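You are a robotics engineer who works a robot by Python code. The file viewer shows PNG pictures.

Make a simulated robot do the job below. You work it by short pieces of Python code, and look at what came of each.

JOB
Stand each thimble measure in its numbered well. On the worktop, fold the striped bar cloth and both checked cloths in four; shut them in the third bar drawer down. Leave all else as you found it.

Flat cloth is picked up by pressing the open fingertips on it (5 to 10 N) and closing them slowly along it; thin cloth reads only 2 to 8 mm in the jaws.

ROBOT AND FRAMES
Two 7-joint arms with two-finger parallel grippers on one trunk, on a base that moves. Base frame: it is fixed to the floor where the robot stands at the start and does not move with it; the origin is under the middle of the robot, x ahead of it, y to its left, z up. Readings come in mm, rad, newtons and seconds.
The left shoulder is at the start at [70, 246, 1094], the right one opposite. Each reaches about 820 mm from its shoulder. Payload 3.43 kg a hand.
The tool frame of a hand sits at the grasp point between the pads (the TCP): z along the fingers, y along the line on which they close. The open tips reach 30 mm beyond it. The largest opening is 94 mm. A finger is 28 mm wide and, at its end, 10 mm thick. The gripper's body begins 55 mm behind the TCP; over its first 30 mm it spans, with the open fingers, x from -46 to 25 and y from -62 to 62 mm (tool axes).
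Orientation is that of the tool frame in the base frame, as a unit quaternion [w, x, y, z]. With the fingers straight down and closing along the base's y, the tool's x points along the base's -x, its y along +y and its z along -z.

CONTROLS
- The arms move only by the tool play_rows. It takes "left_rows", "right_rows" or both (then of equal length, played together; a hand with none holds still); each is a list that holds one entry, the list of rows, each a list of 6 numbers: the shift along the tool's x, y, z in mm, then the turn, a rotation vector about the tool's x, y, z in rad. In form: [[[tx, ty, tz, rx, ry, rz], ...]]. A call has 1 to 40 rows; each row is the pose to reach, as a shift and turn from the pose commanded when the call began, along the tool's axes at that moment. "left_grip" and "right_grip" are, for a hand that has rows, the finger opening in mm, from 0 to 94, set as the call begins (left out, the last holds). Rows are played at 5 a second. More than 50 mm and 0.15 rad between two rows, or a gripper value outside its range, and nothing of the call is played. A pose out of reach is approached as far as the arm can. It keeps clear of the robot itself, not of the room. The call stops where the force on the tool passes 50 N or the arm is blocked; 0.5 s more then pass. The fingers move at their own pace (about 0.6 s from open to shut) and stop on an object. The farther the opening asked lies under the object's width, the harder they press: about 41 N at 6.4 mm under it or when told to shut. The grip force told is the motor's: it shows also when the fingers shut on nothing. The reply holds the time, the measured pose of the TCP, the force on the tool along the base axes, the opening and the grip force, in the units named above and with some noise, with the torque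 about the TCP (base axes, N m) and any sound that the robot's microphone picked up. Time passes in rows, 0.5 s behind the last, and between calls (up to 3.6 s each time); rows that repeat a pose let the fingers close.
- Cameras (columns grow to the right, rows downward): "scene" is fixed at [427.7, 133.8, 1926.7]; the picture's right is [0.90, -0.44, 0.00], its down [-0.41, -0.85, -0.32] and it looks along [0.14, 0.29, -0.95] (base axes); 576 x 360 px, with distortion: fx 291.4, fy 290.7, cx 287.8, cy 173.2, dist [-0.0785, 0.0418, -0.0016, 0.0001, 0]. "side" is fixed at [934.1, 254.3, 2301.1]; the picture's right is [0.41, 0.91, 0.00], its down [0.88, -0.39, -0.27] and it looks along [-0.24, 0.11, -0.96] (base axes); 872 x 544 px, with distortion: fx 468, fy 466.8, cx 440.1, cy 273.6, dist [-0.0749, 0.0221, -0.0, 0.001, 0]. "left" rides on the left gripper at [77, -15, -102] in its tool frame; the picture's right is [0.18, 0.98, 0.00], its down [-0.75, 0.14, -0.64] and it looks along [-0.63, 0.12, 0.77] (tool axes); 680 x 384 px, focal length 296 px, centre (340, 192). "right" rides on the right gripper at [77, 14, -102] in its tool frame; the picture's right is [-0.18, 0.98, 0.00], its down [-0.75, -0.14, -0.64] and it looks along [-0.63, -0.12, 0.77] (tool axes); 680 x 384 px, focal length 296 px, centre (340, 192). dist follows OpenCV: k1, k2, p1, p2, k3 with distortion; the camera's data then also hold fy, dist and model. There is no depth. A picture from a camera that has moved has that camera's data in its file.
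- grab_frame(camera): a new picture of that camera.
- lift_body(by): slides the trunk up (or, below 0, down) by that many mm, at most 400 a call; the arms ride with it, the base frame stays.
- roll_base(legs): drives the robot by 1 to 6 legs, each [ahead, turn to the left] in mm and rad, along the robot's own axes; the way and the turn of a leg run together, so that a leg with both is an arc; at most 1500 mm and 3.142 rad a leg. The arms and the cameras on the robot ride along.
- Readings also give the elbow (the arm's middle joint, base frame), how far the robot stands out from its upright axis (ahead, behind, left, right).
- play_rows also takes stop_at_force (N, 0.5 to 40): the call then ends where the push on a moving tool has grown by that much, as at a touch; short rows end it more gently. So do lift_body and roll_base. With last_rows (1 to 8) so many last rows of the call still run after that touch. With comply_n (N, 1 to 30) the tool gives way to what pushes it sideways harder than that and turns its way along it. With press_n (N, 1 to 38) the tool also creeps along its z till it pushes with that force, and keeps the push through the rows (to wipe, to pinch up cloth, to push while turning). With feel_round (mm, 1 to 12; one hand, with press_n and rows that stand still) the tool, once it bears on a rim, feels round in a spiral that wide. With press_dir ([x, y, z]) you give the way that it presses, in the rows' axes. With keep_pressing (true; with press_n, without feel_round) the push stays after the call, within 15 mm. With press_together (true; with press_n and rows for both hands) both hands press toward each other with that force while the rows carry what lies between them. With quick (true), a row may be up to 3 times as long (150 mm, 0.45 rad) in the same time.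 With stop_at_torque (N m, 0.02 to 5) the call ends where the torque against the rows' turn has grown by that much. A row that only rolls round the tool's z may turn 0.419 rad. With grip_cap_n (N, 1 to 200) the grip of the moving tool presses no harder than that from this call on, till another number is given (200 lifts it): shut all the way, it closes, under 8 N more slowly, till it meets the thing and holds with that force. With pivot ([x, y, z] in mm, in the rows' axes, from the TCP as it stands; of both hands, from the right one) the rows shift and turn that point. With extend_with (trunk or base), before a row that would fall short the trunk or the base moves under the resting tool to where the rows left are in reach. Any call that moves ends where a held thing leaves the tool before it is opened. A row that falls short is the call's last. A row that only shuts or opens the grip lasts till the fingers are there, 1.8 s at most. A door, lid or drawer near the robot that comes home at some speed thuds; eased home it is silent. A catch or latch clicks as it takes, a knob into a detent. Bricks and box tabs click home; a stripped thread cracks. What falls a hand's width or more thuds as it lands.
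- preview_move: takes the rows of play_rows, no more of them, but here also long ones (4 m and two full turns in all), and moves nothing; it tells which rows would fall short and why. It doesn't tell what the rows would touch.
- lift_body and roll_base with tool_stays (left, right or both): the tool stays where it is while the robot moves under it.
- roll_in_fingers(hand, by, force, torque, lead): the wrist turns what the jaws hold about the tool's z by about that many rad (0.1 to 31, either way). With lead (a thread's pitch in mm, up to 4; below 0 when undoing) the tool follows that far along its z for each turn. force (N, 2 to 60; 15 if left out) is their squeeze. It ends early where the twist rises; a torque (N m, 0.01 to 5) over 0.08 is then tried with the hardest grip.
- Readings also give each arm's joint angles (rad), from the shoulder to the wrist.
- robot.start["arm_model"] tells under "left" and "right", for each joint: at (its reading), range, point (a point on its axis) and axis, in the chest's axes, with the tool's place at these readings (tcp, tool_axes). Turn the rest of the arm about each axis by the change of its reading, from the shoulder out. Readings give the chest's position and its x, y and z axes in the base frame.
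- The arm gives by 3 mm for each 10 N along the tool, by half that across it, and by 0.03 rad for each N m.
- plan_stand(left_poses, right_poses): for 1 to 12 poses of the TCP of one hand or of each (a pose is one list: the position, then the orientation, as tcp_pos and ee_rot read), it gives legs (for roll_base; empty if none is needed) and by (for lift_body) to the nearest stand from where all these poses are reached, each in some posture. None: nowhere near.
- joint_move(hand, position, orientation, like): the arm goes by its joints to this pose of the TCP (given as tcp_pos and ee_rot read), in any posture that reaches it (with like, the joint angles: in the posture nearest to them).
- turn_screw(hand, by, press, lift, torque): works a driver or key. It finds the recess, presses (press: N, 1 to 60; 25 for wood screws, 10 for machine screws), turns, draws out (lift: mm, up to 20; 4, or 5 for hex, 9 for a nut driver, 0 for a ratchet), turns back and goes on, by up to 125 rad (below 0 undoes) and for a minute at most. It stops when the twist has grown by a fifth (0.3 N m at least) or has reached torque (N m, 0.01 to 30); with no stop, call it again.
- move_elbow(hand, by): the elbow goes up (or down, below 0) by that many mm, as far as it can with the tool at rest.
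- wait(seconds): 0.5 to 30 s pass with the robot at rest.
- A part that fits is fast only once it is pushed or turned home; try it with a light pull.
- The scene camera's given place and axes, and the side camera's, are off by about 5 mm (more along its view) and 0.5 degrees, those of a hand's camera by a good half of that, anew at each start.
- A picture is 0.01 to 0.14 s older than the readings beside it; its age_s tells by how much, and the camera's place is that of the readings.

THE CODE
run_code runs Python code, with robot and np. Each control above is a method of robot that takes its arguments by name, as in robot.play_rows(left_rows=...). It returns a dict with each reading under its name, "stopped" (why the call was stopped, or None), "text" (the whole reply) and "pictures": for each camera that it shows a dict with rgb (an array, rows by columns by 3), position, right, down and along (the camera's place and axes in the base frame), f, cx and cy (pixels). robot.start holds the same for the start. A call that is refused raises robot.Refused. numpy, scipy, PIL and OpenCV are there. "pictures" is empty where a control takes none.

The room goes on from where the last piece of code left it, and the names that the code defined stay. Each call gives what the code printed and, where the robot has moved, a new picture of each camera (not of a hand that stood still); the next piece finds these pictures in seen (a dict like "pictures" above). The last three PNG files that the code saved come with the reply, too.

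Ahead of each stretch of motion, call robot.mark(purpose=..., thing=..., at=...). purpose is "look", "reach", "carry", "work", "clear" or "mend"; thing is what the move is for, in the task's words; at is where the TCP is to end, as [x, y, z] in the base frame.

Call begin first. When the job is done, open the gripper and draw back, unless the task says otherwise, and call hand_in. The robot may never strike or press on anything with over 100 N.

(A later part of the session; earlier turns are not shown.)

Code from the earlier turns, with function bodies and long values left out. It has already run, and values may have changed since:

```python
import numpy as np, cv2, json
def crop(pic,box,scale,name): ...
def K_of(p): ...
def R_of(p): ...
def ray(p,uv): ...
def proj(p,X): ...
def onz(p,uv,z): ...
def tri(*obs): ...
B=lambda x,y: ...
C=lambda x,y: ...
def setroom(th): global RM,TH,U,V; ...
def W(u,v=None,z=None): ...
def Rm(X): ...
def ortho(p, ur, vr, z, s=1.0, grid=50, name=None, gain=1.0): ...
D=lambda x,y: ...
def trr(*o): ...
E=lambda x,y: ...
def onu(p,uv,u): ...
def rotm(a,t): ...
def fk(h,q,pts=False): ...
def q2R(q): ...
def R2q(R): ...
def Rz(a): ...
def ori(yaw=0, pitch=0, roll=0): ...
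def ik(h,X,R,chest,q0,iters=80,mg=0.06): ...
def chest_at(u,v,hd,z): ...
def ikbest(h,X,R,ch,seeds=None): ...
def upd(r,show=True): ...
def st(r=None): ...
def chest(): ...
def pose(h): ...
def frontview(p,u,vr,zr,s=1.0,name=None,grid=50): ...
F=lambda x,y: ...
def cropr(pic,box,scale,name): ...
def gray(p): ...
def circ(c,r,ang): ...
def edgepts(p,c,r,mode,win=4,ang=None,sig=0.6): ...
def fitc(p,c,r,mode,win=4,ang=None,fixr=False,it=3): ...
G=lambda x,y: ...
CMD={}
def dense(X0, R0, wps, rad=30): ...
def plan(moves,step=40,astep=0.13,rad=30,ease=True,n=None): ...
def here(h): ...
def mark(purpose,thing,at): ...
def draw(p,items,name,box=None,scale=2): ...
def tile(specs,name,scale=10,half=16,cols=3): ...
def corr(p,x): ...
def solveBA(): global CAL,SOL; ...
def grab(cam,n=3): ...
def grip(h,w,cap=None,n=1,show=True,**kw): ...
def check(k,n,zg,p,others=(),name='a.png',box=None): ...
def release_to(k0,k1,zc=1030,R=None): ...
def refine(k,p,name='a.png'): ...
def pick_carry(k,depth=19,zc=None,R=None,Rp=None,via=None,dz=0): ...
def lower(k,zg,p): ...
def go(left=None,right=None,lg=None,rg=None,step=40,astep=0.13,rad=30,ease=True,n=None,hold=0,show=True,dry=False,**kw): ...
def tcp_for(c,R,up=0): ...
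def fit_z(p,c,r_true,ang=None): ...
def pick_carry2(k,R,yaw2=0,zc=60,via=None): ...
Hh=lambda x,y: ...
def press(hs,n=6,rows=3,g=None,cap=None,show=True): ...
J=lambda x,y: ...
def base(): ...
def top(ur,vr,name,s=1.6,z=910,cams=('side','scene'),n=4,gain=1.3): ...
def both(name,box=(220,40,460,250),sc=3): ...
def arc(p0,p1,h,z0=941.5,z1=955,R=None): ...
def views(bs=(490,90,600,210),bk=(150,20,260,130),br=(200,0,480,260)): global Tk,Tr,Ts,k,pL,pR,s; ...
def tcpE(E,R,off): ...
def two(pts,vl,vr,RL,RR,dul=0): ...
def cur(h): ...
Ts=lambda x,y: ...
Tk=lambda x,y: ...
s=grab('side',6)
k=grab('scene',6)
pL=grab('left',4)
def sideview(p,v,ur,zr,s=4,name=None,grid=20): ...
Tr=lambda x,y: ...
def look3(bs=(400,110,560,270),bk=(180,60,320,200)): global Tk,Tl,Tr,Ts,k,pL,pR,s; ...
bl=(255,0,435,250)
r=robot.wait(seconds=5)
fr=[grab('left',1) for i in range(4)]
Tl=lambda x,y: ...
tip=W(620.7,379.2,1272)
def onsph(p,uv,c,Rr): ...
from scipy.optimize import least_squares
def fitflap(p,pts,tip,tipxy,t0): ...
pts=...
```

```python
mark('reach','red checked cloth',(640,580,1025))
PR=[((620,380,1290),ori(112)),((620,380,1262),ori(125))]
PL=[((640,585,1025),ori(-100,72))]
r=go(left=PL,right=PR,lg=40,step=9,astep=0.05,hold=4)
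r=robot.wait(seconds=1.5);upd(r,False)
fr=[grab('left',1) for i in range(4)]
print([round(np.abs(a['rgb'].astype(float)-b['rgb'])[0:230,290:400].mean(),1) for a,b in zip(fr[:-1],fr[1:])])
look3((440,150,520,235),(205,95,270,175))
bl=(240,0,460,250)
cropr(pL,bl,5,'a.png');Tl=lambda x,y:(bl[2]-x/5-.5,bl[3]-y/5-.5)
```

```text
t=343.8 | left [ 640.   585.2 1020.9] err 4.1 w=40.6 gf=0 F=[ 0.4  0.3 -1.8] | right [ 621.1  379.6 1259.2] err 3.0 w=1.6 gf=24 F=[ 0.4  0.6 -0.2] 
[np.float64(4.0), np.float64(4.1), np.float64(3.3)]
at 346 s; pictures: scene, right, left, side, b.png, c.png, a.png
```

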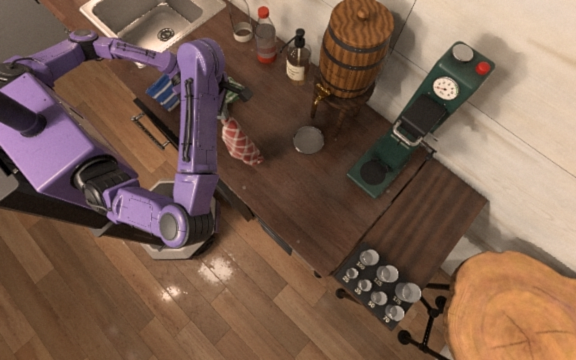

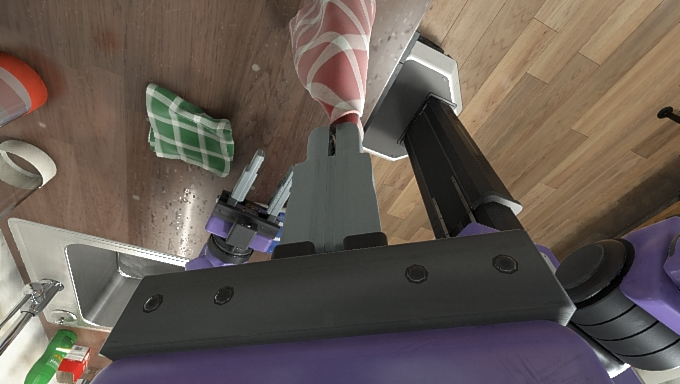

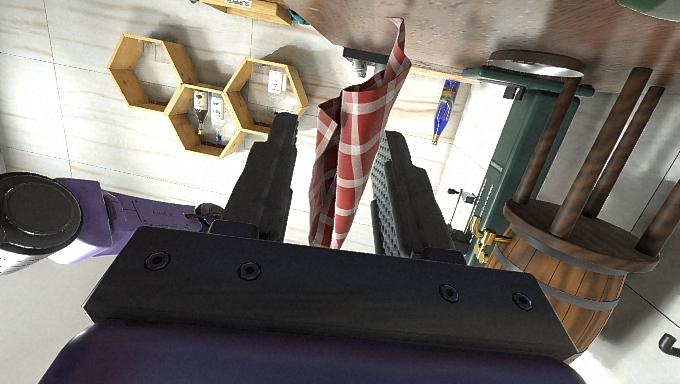

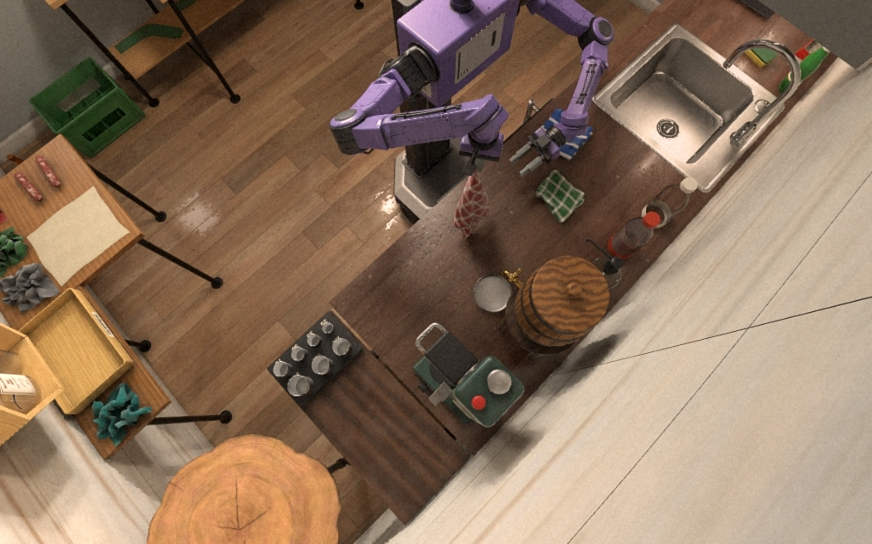

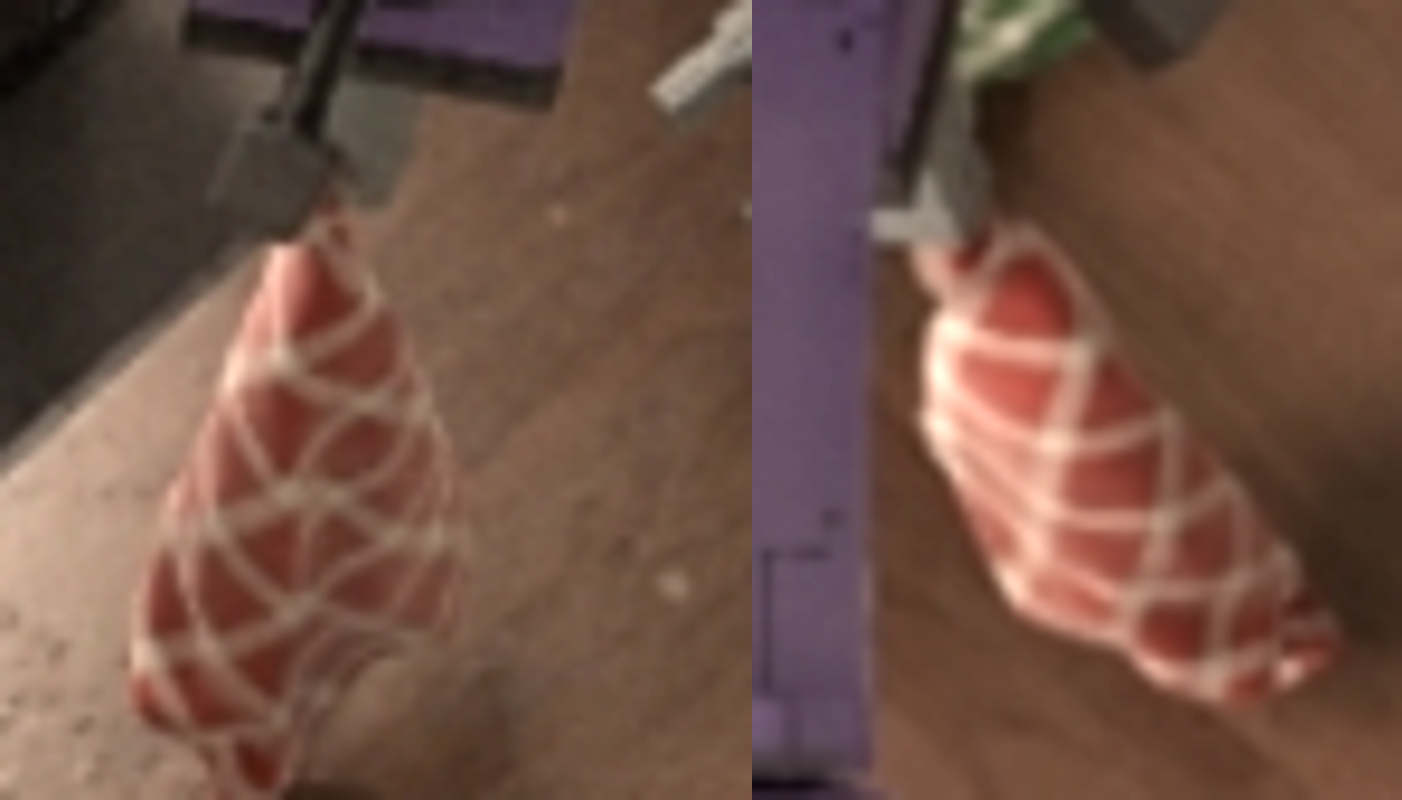

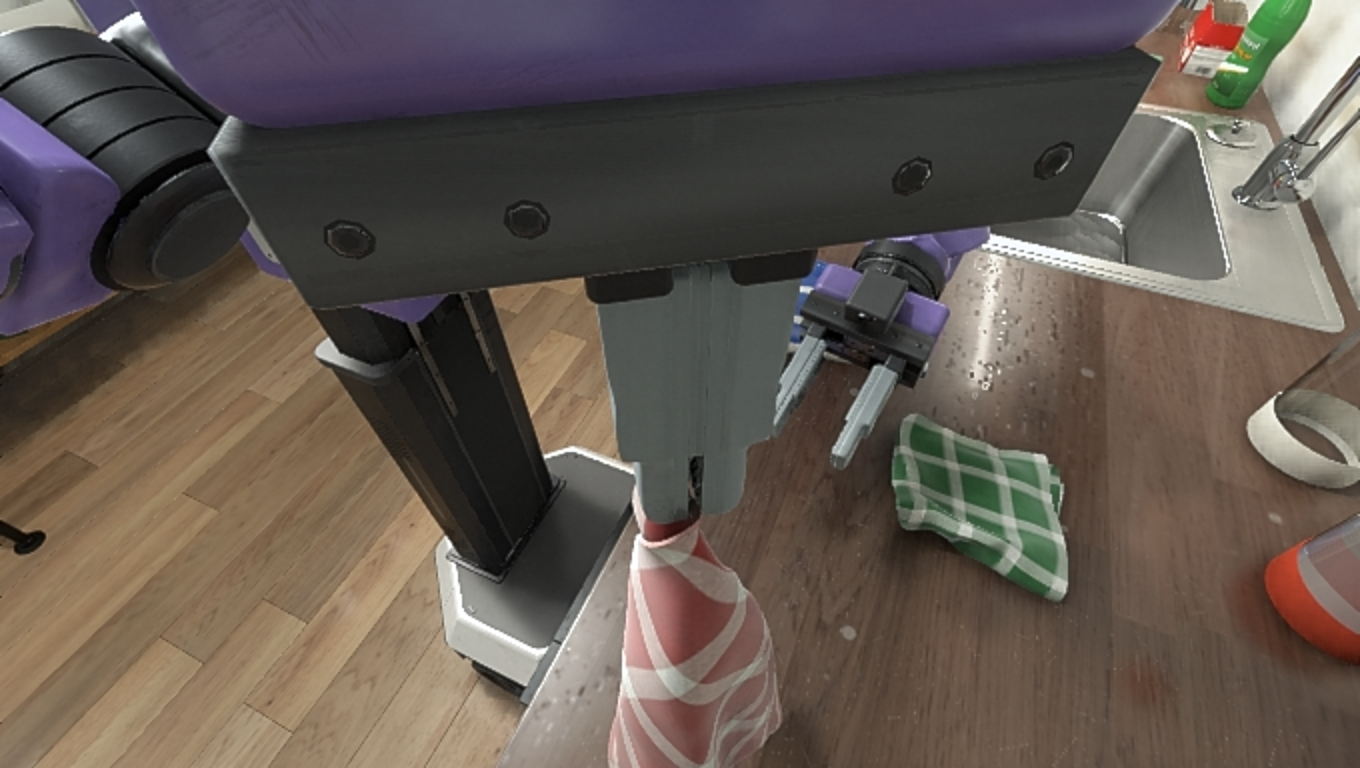

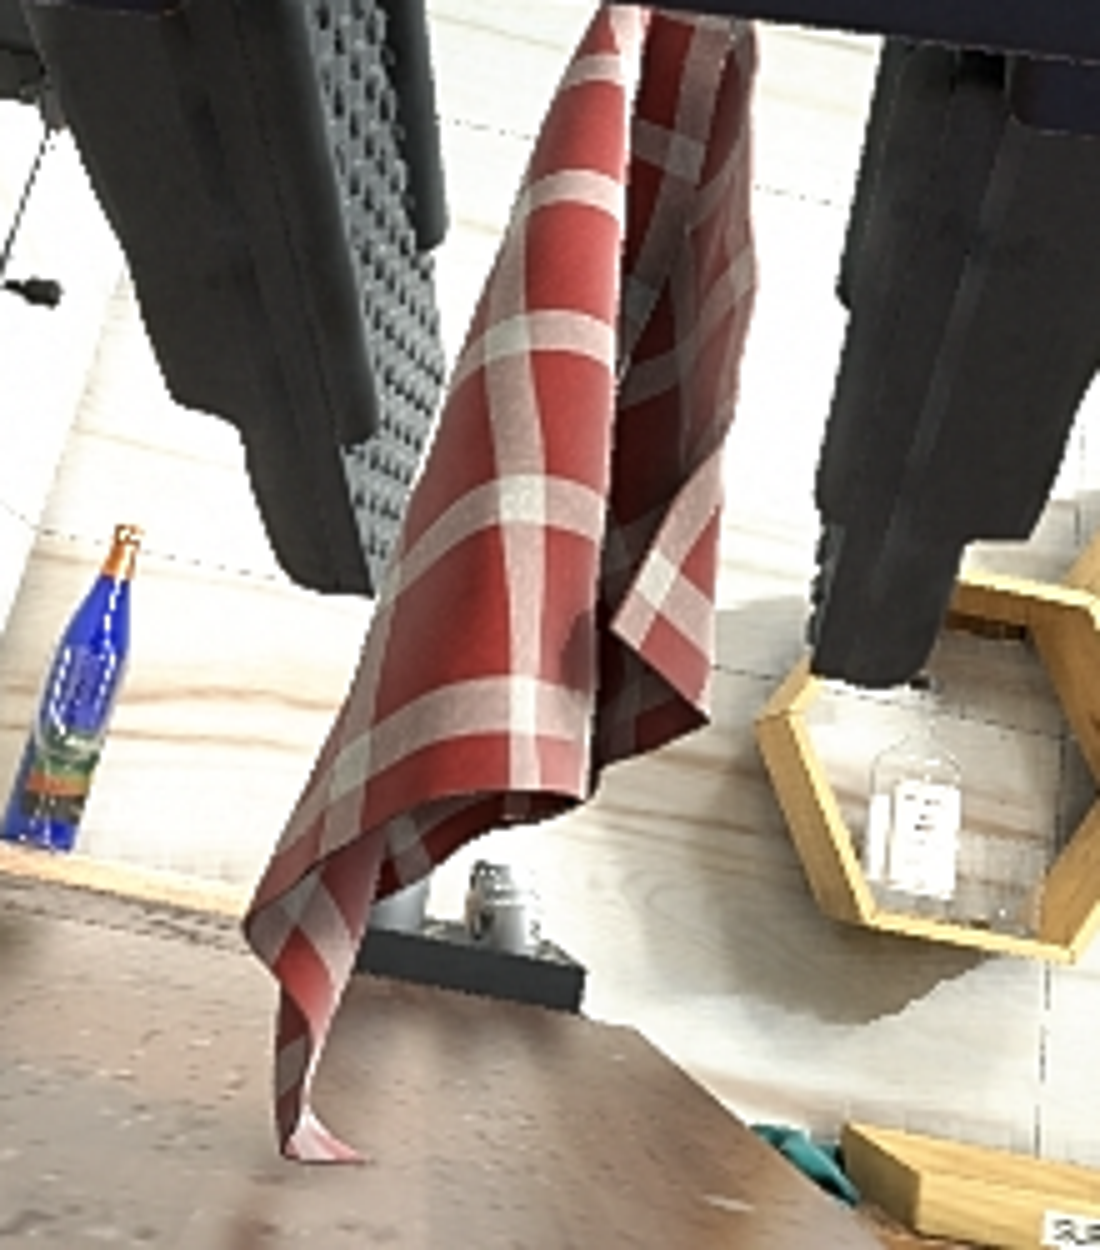

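```python
def tri2(o1,d1,o2,d2):
    d1=d1/np.linalg.norm(d1);d2=d2/np.linalg.norm(d2)
    t=np.linalg.lstsq(np.c_[d1,-d2],o2-o1,rcond=None)[0];a=o1+d1*t[0];b=o2+d2*t[1];return b.round(0),round(np.linalg.norm(a-b),1)
tipn=np.array([621.1,379.6,1229.]);tipo=np.array([620.7,379.2,1272.3])
old={'corner':(649,305,1082),'x0':(637,306,1097),'x1':(622,316,1142),'y1':(593,303,1083)}
new={'corner':(612,628),'x0':(655,578),'x1':(718,440),'y1':(712,660)}
o2=np.array(pL['position'])@RM
for ang in (30,35,40):
  T=lambda X:Rz(np.radians(ang))@(np.array(X,float)-tipo)+tipn
  o1=T((606.1,778.4,1015.1))
  print(ang,[(n,*tri2(o1,T(old[n])-o1,o2,ray(pL,Tl(*new[n]))@RM)) for n in old])
v=ray(pL,Tl(612,628))@RM
print([((o2+v*t).round(0).tolist(),round(np.linalg.norm(o2+v*t-tipn))) for t in (220,250,280,310)])
v=ray(pL,Tl(590,790))@RM
print('lobe',[((o2+v*t).round(0).tolist(),round(np.linalg.norm(o2+v*t-tipn))) for t in (220,250,280,310)])
pR=grab('right',2);cropr(pR,(250,0,420,140),7,'c.png')
for X in ([590,440,1015],[600,460,1015],[580,420,1015]):print(X,proj(s,W(*X)[None]),proj(k,W(*X)[None]),proj(pR,W(*X)[None]))
```

```text
30 [('corner', array([ 620.,  418., 1023.]), np.float64(0.5)), ('x0', array([ 613.,  413., 1035.]), np.float64(0.3)), ('x1', array([ 604.,  405., 1068.]), np.float64(5.1)), ('y1', array([ 593.,  377., 1027.]), np.float64(0.4))]
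35 [('corner', array([ 620.,  415., 1023.]), np.float64(0.6)), ('x0', array([ 612.,  409., 1036.]), np.float64(0.3)), ('x1', array([ 603.,  401., 1069.]), np.float64(4.8)), ('y1', array([ 593.,  376., 1027.]), np.float64(0.1))]
40 [('corner', array([ 619.,  412., 1024.]), np.float64(0.7)), ('x0', array([ 612.,  406., 1036.]), np.float64(0.2)), ('x1', array([ 603.,  398., 1070.]), np.float64(4.4)), ('y1', array([ 593.,  374., 1027.]), np.float64(0.3))]
[([626.0, 488.0, 1012.0], 242), ([624.0, 458.0, 1017.0], 226), ([621.0, 428.0, 1021.0], 213), ([618.0, 399.0, 1026.0], 204)]
lobe [([625.0, 485.0, 990.0], 261), ([622.0, 456.0, 991.0], 249), ([619.0, 426.0, 993.0], 241), ([617.0, 396.0, 994.0], 235)]
[590, 440, 1015] [478.28 181.58] [216.68 142.02] [340.2  101.16]
[600, 460, 1015] [485.26 179.55] [214.99 136.49] [326.2  112.26]
[580, 420, 1015] [471.29 183.62] [218.39 147.63] [354.92  89.48]
at 346 s; pictures: c.png
```

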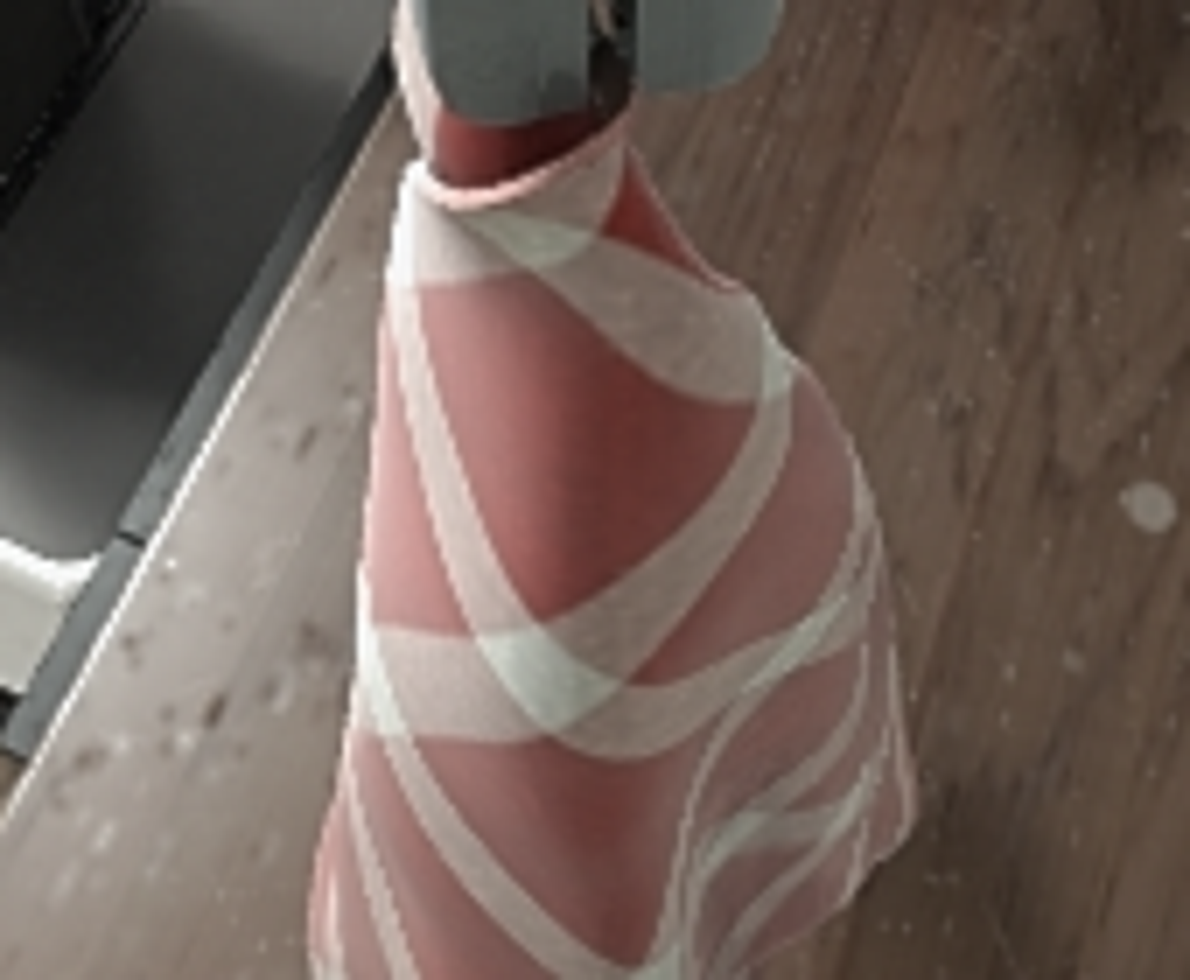

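```python
Xn,Rn=pose('left');Xo,Ro=W(620.2,659.8,1056.7),ori(-90,72)
Q=Ro@Rn.T
pO=dict(pL);pO['position']=Q@(np.array(pL['position'])-Xn)+Xo
for kx in ('right','down','along'):pO[kx]=Q@np.array(pL[kx])
Tl0=lambda x,y:(435-x/5-.5,250-y/5-.5)
print(Rm(pO['position']))
T=lambda X:Rz(np.radians(35))@(np.array(X,float)-tipo)+tipn
def t2(a,b):
    o1=np.array(pO['position'])@RM;d1=ray(pO,Tl0(*a))@RM
    return tri2(T(o1),T(o1+d1)-T(o1),o2,ray(pL,Tl(*b))@RM)
print('corner',t2((468,640),(612,628)))
print('lobeA',t2((372,705),(522,700)),'alt',t2((515,730),(522,700)),t2((372,705),(350,770)))
print('lobeB',t2((515,730),(592,705)))
print('lobeA2',t2((398,550),(520,497)),t2((440,425),(505,345)))
print('y1 edge',t2((630,708),(708,720)))
print('side',trr((pL,Tl(522,700)),(s,Ts(430,590))))
```

```text
[ 606.4  777.8 1014.7]
corner (array([ 620.,  413., 1024.]), np.float64(1.5))
lobeA (array([ 635.,  427., 1006.]), np.float64(0.1)) alt (array([ 632.,  373., 1011.]), np.float64(1.0)) (array([664., 398., 989.]), np.float64(20.1))
lobeB (array([ 619.,  390., 1011.]), np.float64(3.2))
lobeA2 (array([ 642.,  420., 1044.]), np.float64(1.9)) (array([ 652.,  402., 1080.]), np.float64(6.5))
y1 edge (array([ 593.,  379., 1014.]), np.float64(3.6))
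side (array([ 651.9,  389.9, 1004.5]), [19.4, 19.4])
at 346 s; pictures: none, as the robot has not moved
```

```python
CMD['left']=(pose('left')[0],ori(-100,72))
pO2=pL;Tl2=Tl;o2=np.array(pL['position'])@RM
mark('reach','red checked cloth',(630,464,1066))
P=[((630,464,1066),ori(-117,72))]
go(left=P,dry=True)
r=go(left=P,lg=26,step=25)
pL=grab('left',3)
bl=(220,0,460,250)
cropr(pL,bl,5,'a.png');Tl=lambda x,y:(460-x/5-.5,250-y/5-.5)
```

```text
every row is in reach
t=347.5 | left [ 630.3  464.  1066.1] err 0.3 w=25.6 gf=0 F=[-0.2 -0.3 -1.6]
at 348 s; pictures: scene, left, side, a.png
```

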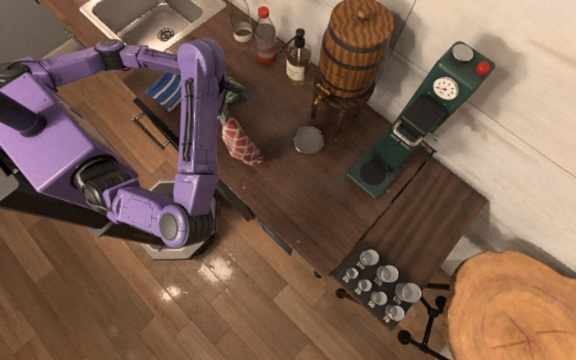

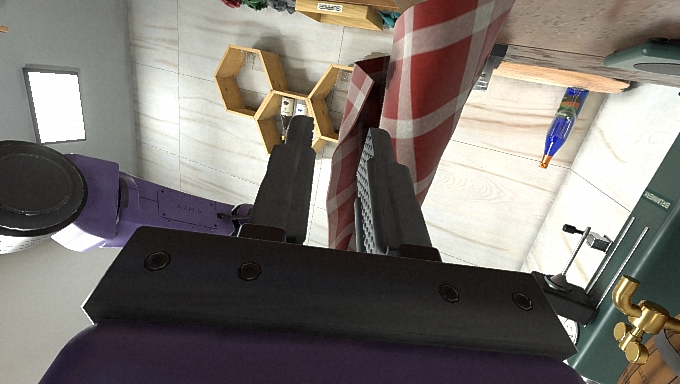

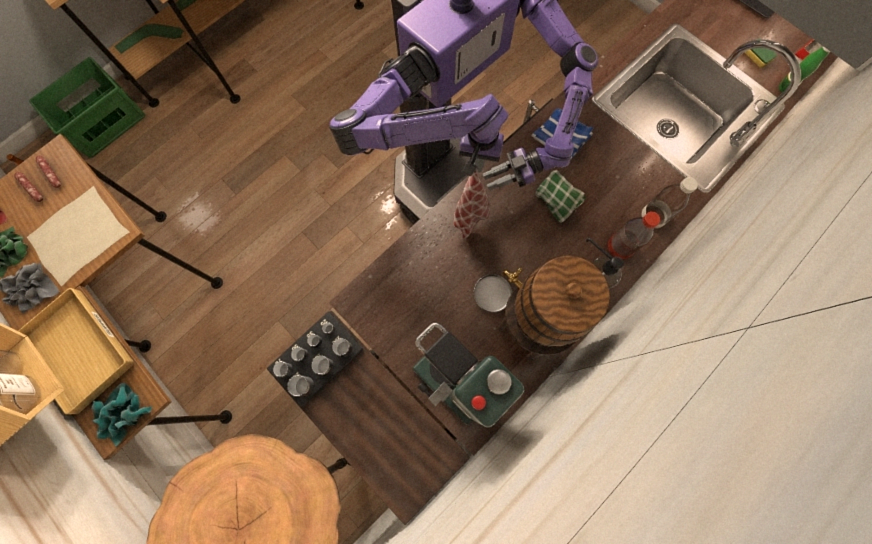

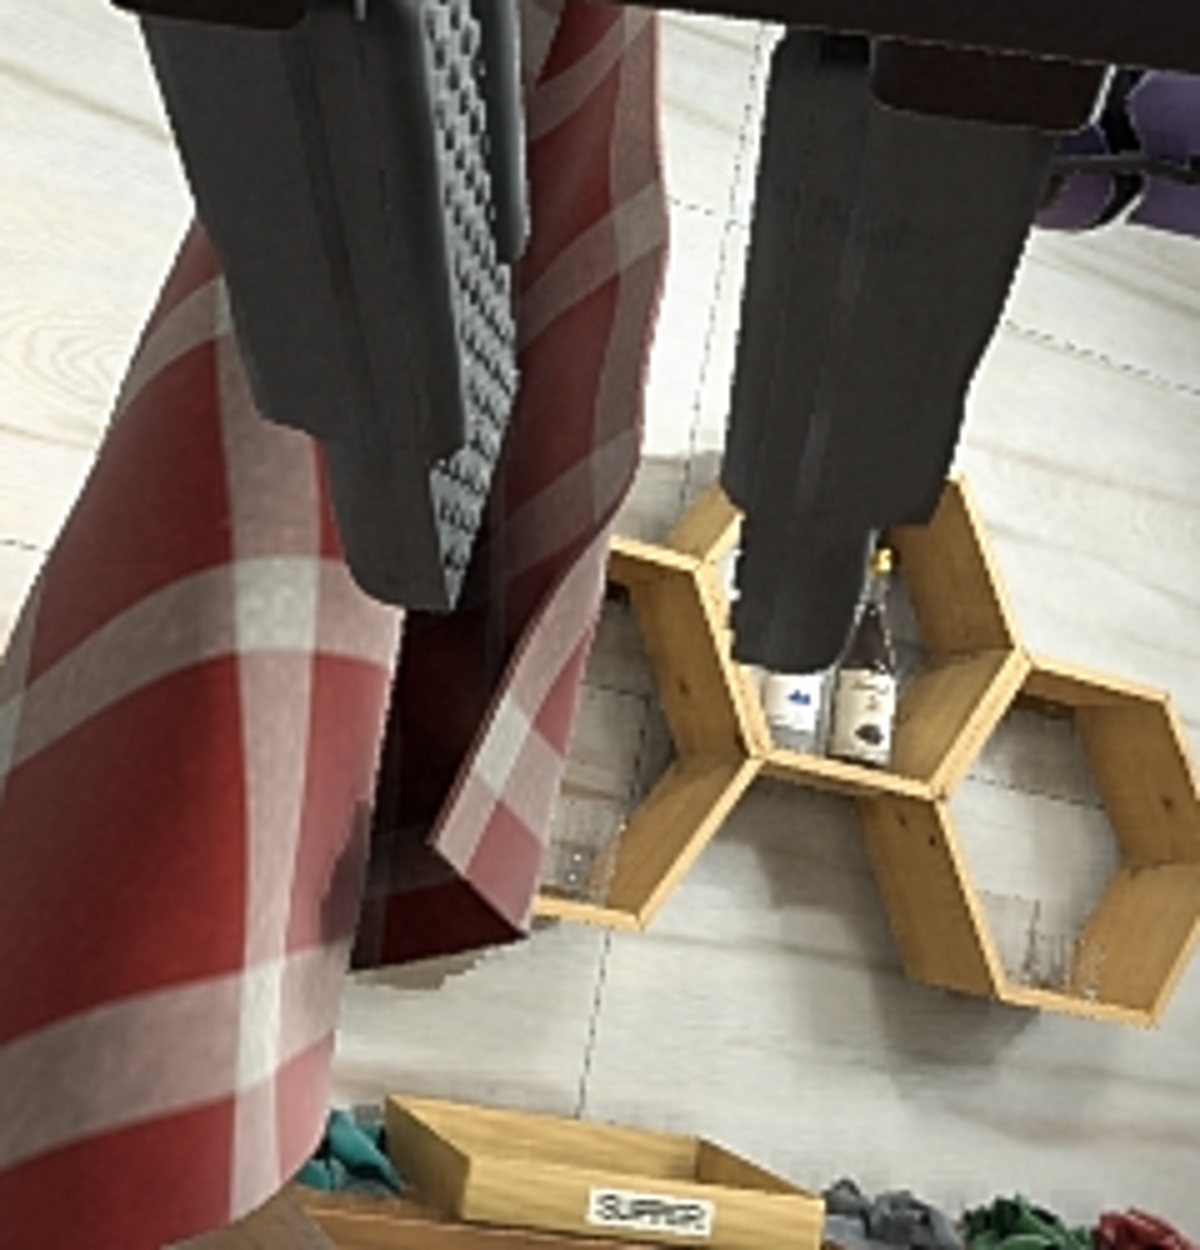

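```python
Xh,Rh=pose('left')
for nm,a,b in (('corner',(612,628),(430,845)),('x0',(655,578),(503,742)),('lobeA2',(520,497),(278,605)),('lobeA',(522,700),(263,1025)),('bend',(708,720),(527,935))):
    X,e=tri((pO2,Tl2(*a)),(pL,Tl(*b)));print(nm,Rm(X),e,'tool',(Rh.T@(X-Xh)).round(0))
for nm,b in (('x1',(625,465)),('lobe sil',(400,620)),('lobe sil2',(370,850))):
    o=np.array(pL['position']);v=ray(pL,Tl(*b));print(nm,[(Rh.T@(o+v*t-Xh)).round(0).tolist() for t in (150,170,190,210)])
```

```text
corner [ 619.2  410.2 1024.2] [0.0, 0.0] tool [23. 15. 63.]
x0 [ 611.9  406.1 1036.5] [0.2, 0.2] tool [ 9. 10. 66.]
lobeA2 [ 642.2  413.5 1045. ] [0.3, 0.3] tool [ 8. 34. 44.]
lobeA [ 634.6  420.7 1006.1] [0.4, 0.4] tool [46. 24. 53.]
bend [ 591.1  371.5 1015.1] [0.5, 0.5] tool [ 17.   7. 111.]
x1 [[-5.0, -1.0, 26.0], [-16.0, 1.0, 43.0], [-27.0, 2.0, 60.0], [-38.0, 4.0, 77.0]]
lobe sil [[13.0, 18.0, 33.0], [4.0, 22.0, 51.0], [-4.0, 26.0, 68.0], [-13.0, 31.0, 86.0]]
lobe sil2 [[32.0, 16.0, 41.0], [26.0, 20.0, 60.0], [20.0, 24.0, 79.0], [14.0, 28.0, 97.0]]
at 348 s; pictures: none, as the robot has not moved
```

```python
Xc,Rc=cur('left')
tp=lambda x,y,z:((Xc+Rc@np.array([x,y,z]))@RM,Rc)
mark('reach','red checked cloth',tp(5,0,50)[0])
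r=go(left=[tp(-12,-2,14),tp(-12,-2,50),tp(5,0,50)],step=10,rad=6)
pL=grab('left',2);cropr(pL,(220,0,460,250),5,'a.png')
```

```text
t=349.6 | left [ 609.3  422.8 1046. ] err 0.3 w=25.6 gf=0 F=[-0.8 -0.5 -1.9]
at 350 s; pictures: scene, left, side, a.png
```

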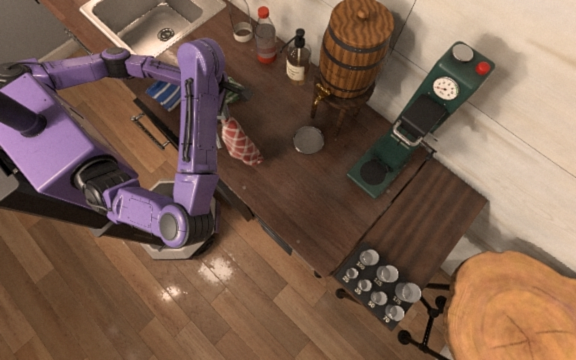

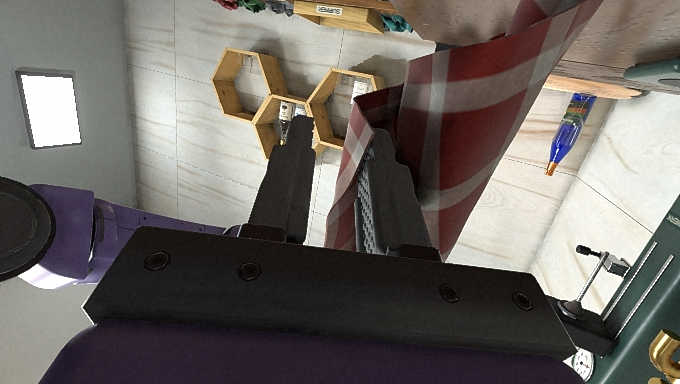

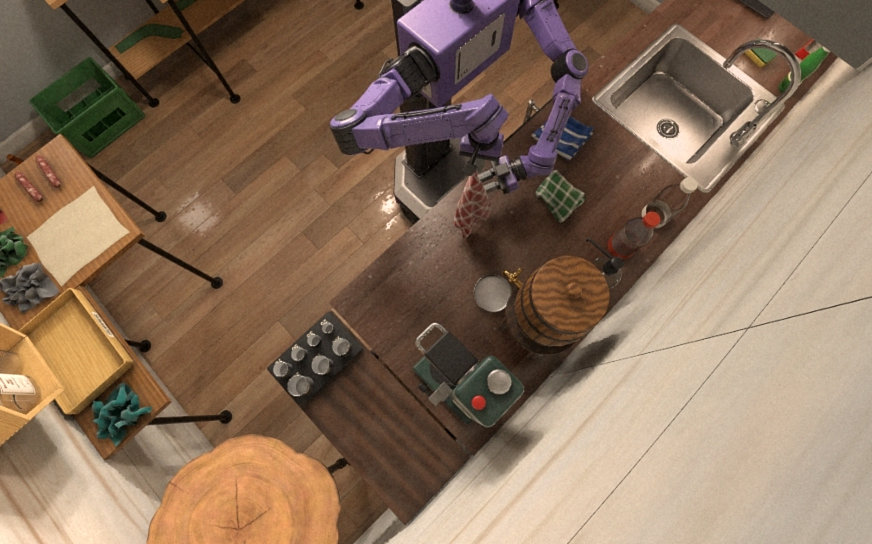

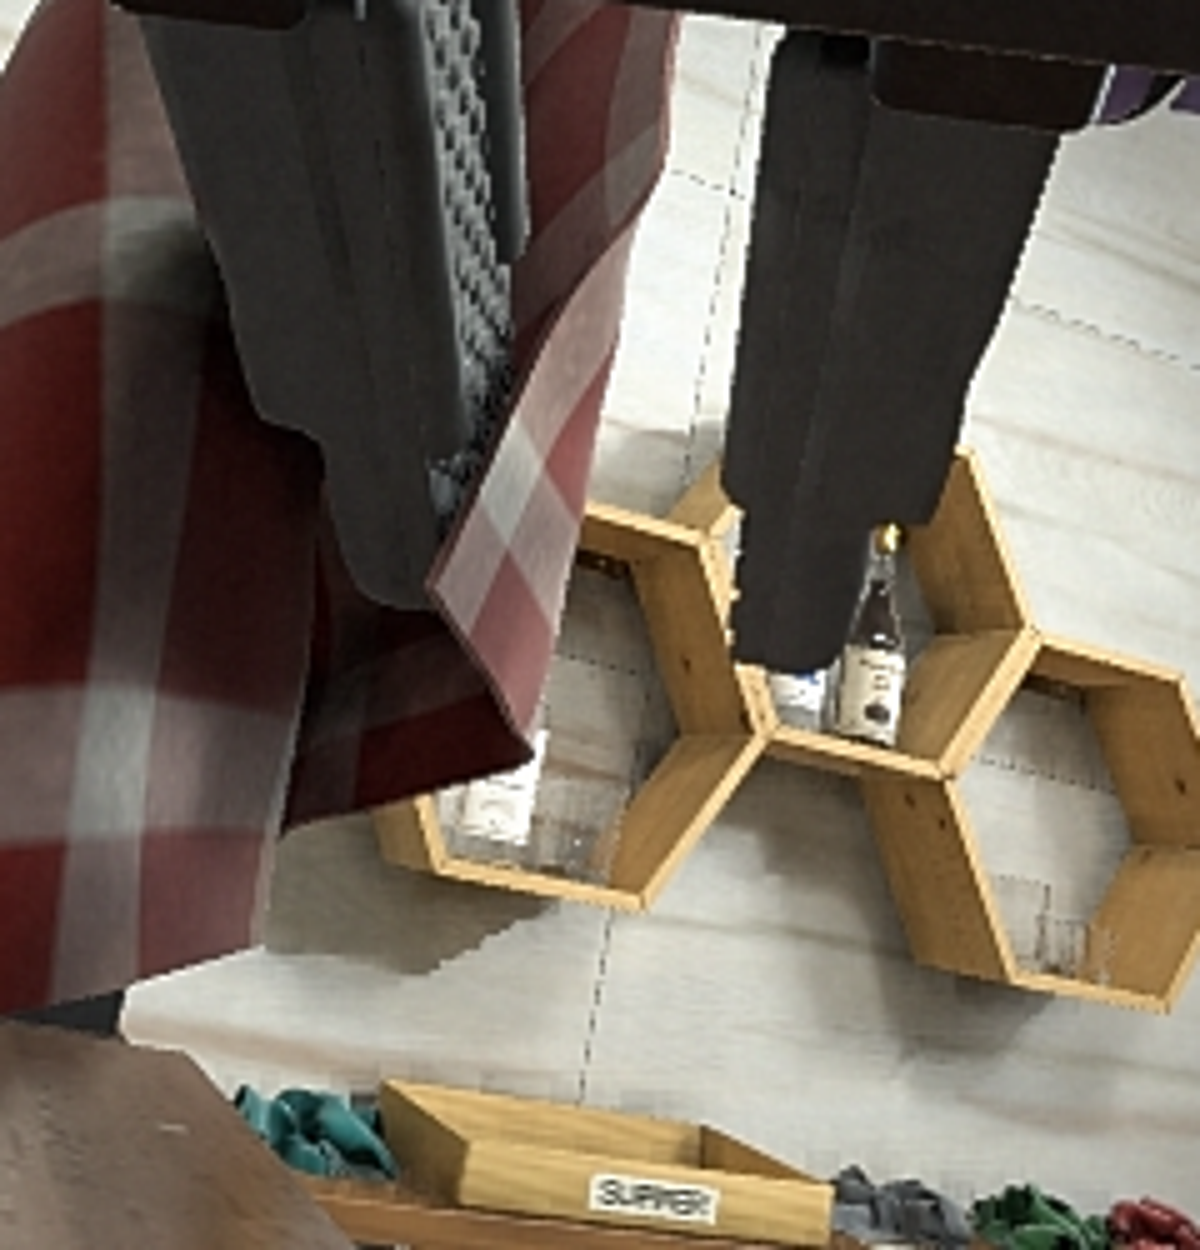

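```python
r=go(left=[tp(5,5,50)],lg=0,hold=5,grip_cap_n=25)
PL=[((618,455,1056),ori(-108,60)),((640,500,1105),ori(-97,40)),((670,528,1175),ori(-90,20)),((688,532,1222),ori(-90,10))]
PR=[((626,368,1264),ori(75)),((645,345,1255),ori(20)),((672,326,1238),ori(-35)),((688,316,1222),ori(-80))]
go(left=PL,right=PR,dry=True)
```

```text
t=350.8 | left [ 614.1  420.1 1045.5] err 0.9 w=1.9 gf=41 F=[-0.3 -0.4 -1.3] 
right hand would fall short: row 26, 27, 28, 29 (row 26: joint 6, 7 at its end (1 is at the shoulder); short by 1.0 mm and 0.367 rad; another posture of the arm reaches the last pose; with extend_with the robot looks for a place from which the rows are in reach)
at 351 s; pictures: scene, left, side
```

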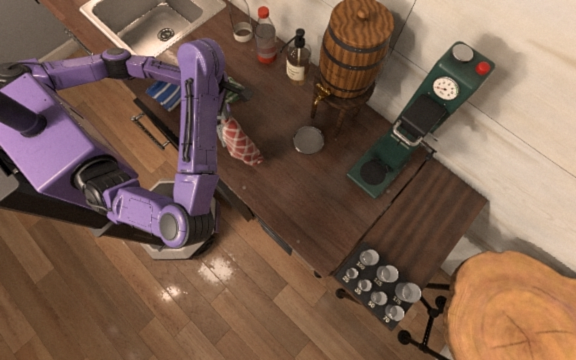

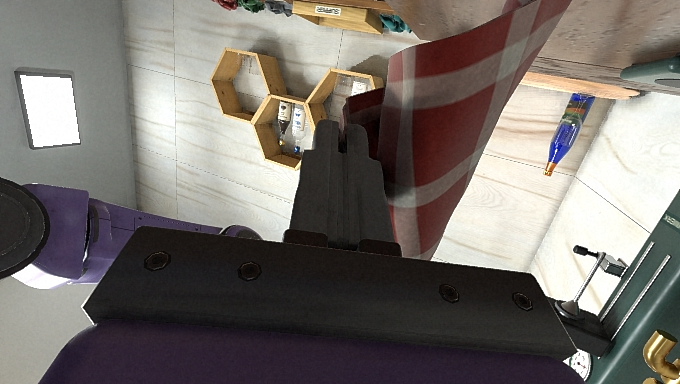

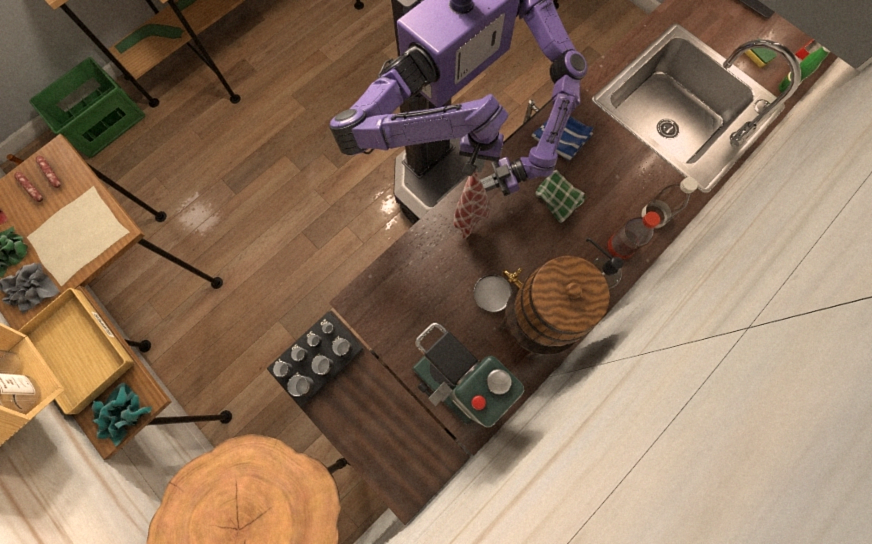

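```python
PL=[((612,455,1056),ori(-108,60)),((606,497,1105),ori(-97,40)),((596,520,1175),ori(-90,18)),((590,522,1218),ori(-90,3))]
PR=[((616,366,1264),ori(80)),((606,340,1255),ori(35)),((596,318,1236),ori(-10)),((590,306,1218),ori(-45))]
q=go(left=PL,right=PR,dry=True)
if 'every row' in str(q.get('text') if isinstance(q,dict) else q):
    mark('work','red checked cloth',(590,522,1218))
    r=go(left=PL,right=PR,astep=0.11,hold=3,grip_cap_n=25)
    r=robot.wait(seconds=1.5);upd(r,False)
    look3((400,110,540,250),(160,70,290,200))
```

```text
every row is in reach
t=357.4 | left [ 589.8  521.2 1217.7] err 0.9 w=1.9 gf=25 F=[ 0.  -0.2 -0.3] | right [ 590.5  305.3 1215.4] err 2.7 w=1.6 gf=24 F=[-0.3  0.6  0.1]
at 359 s; pictures: scene, right, left, side, a.png, b.png, c.png
```

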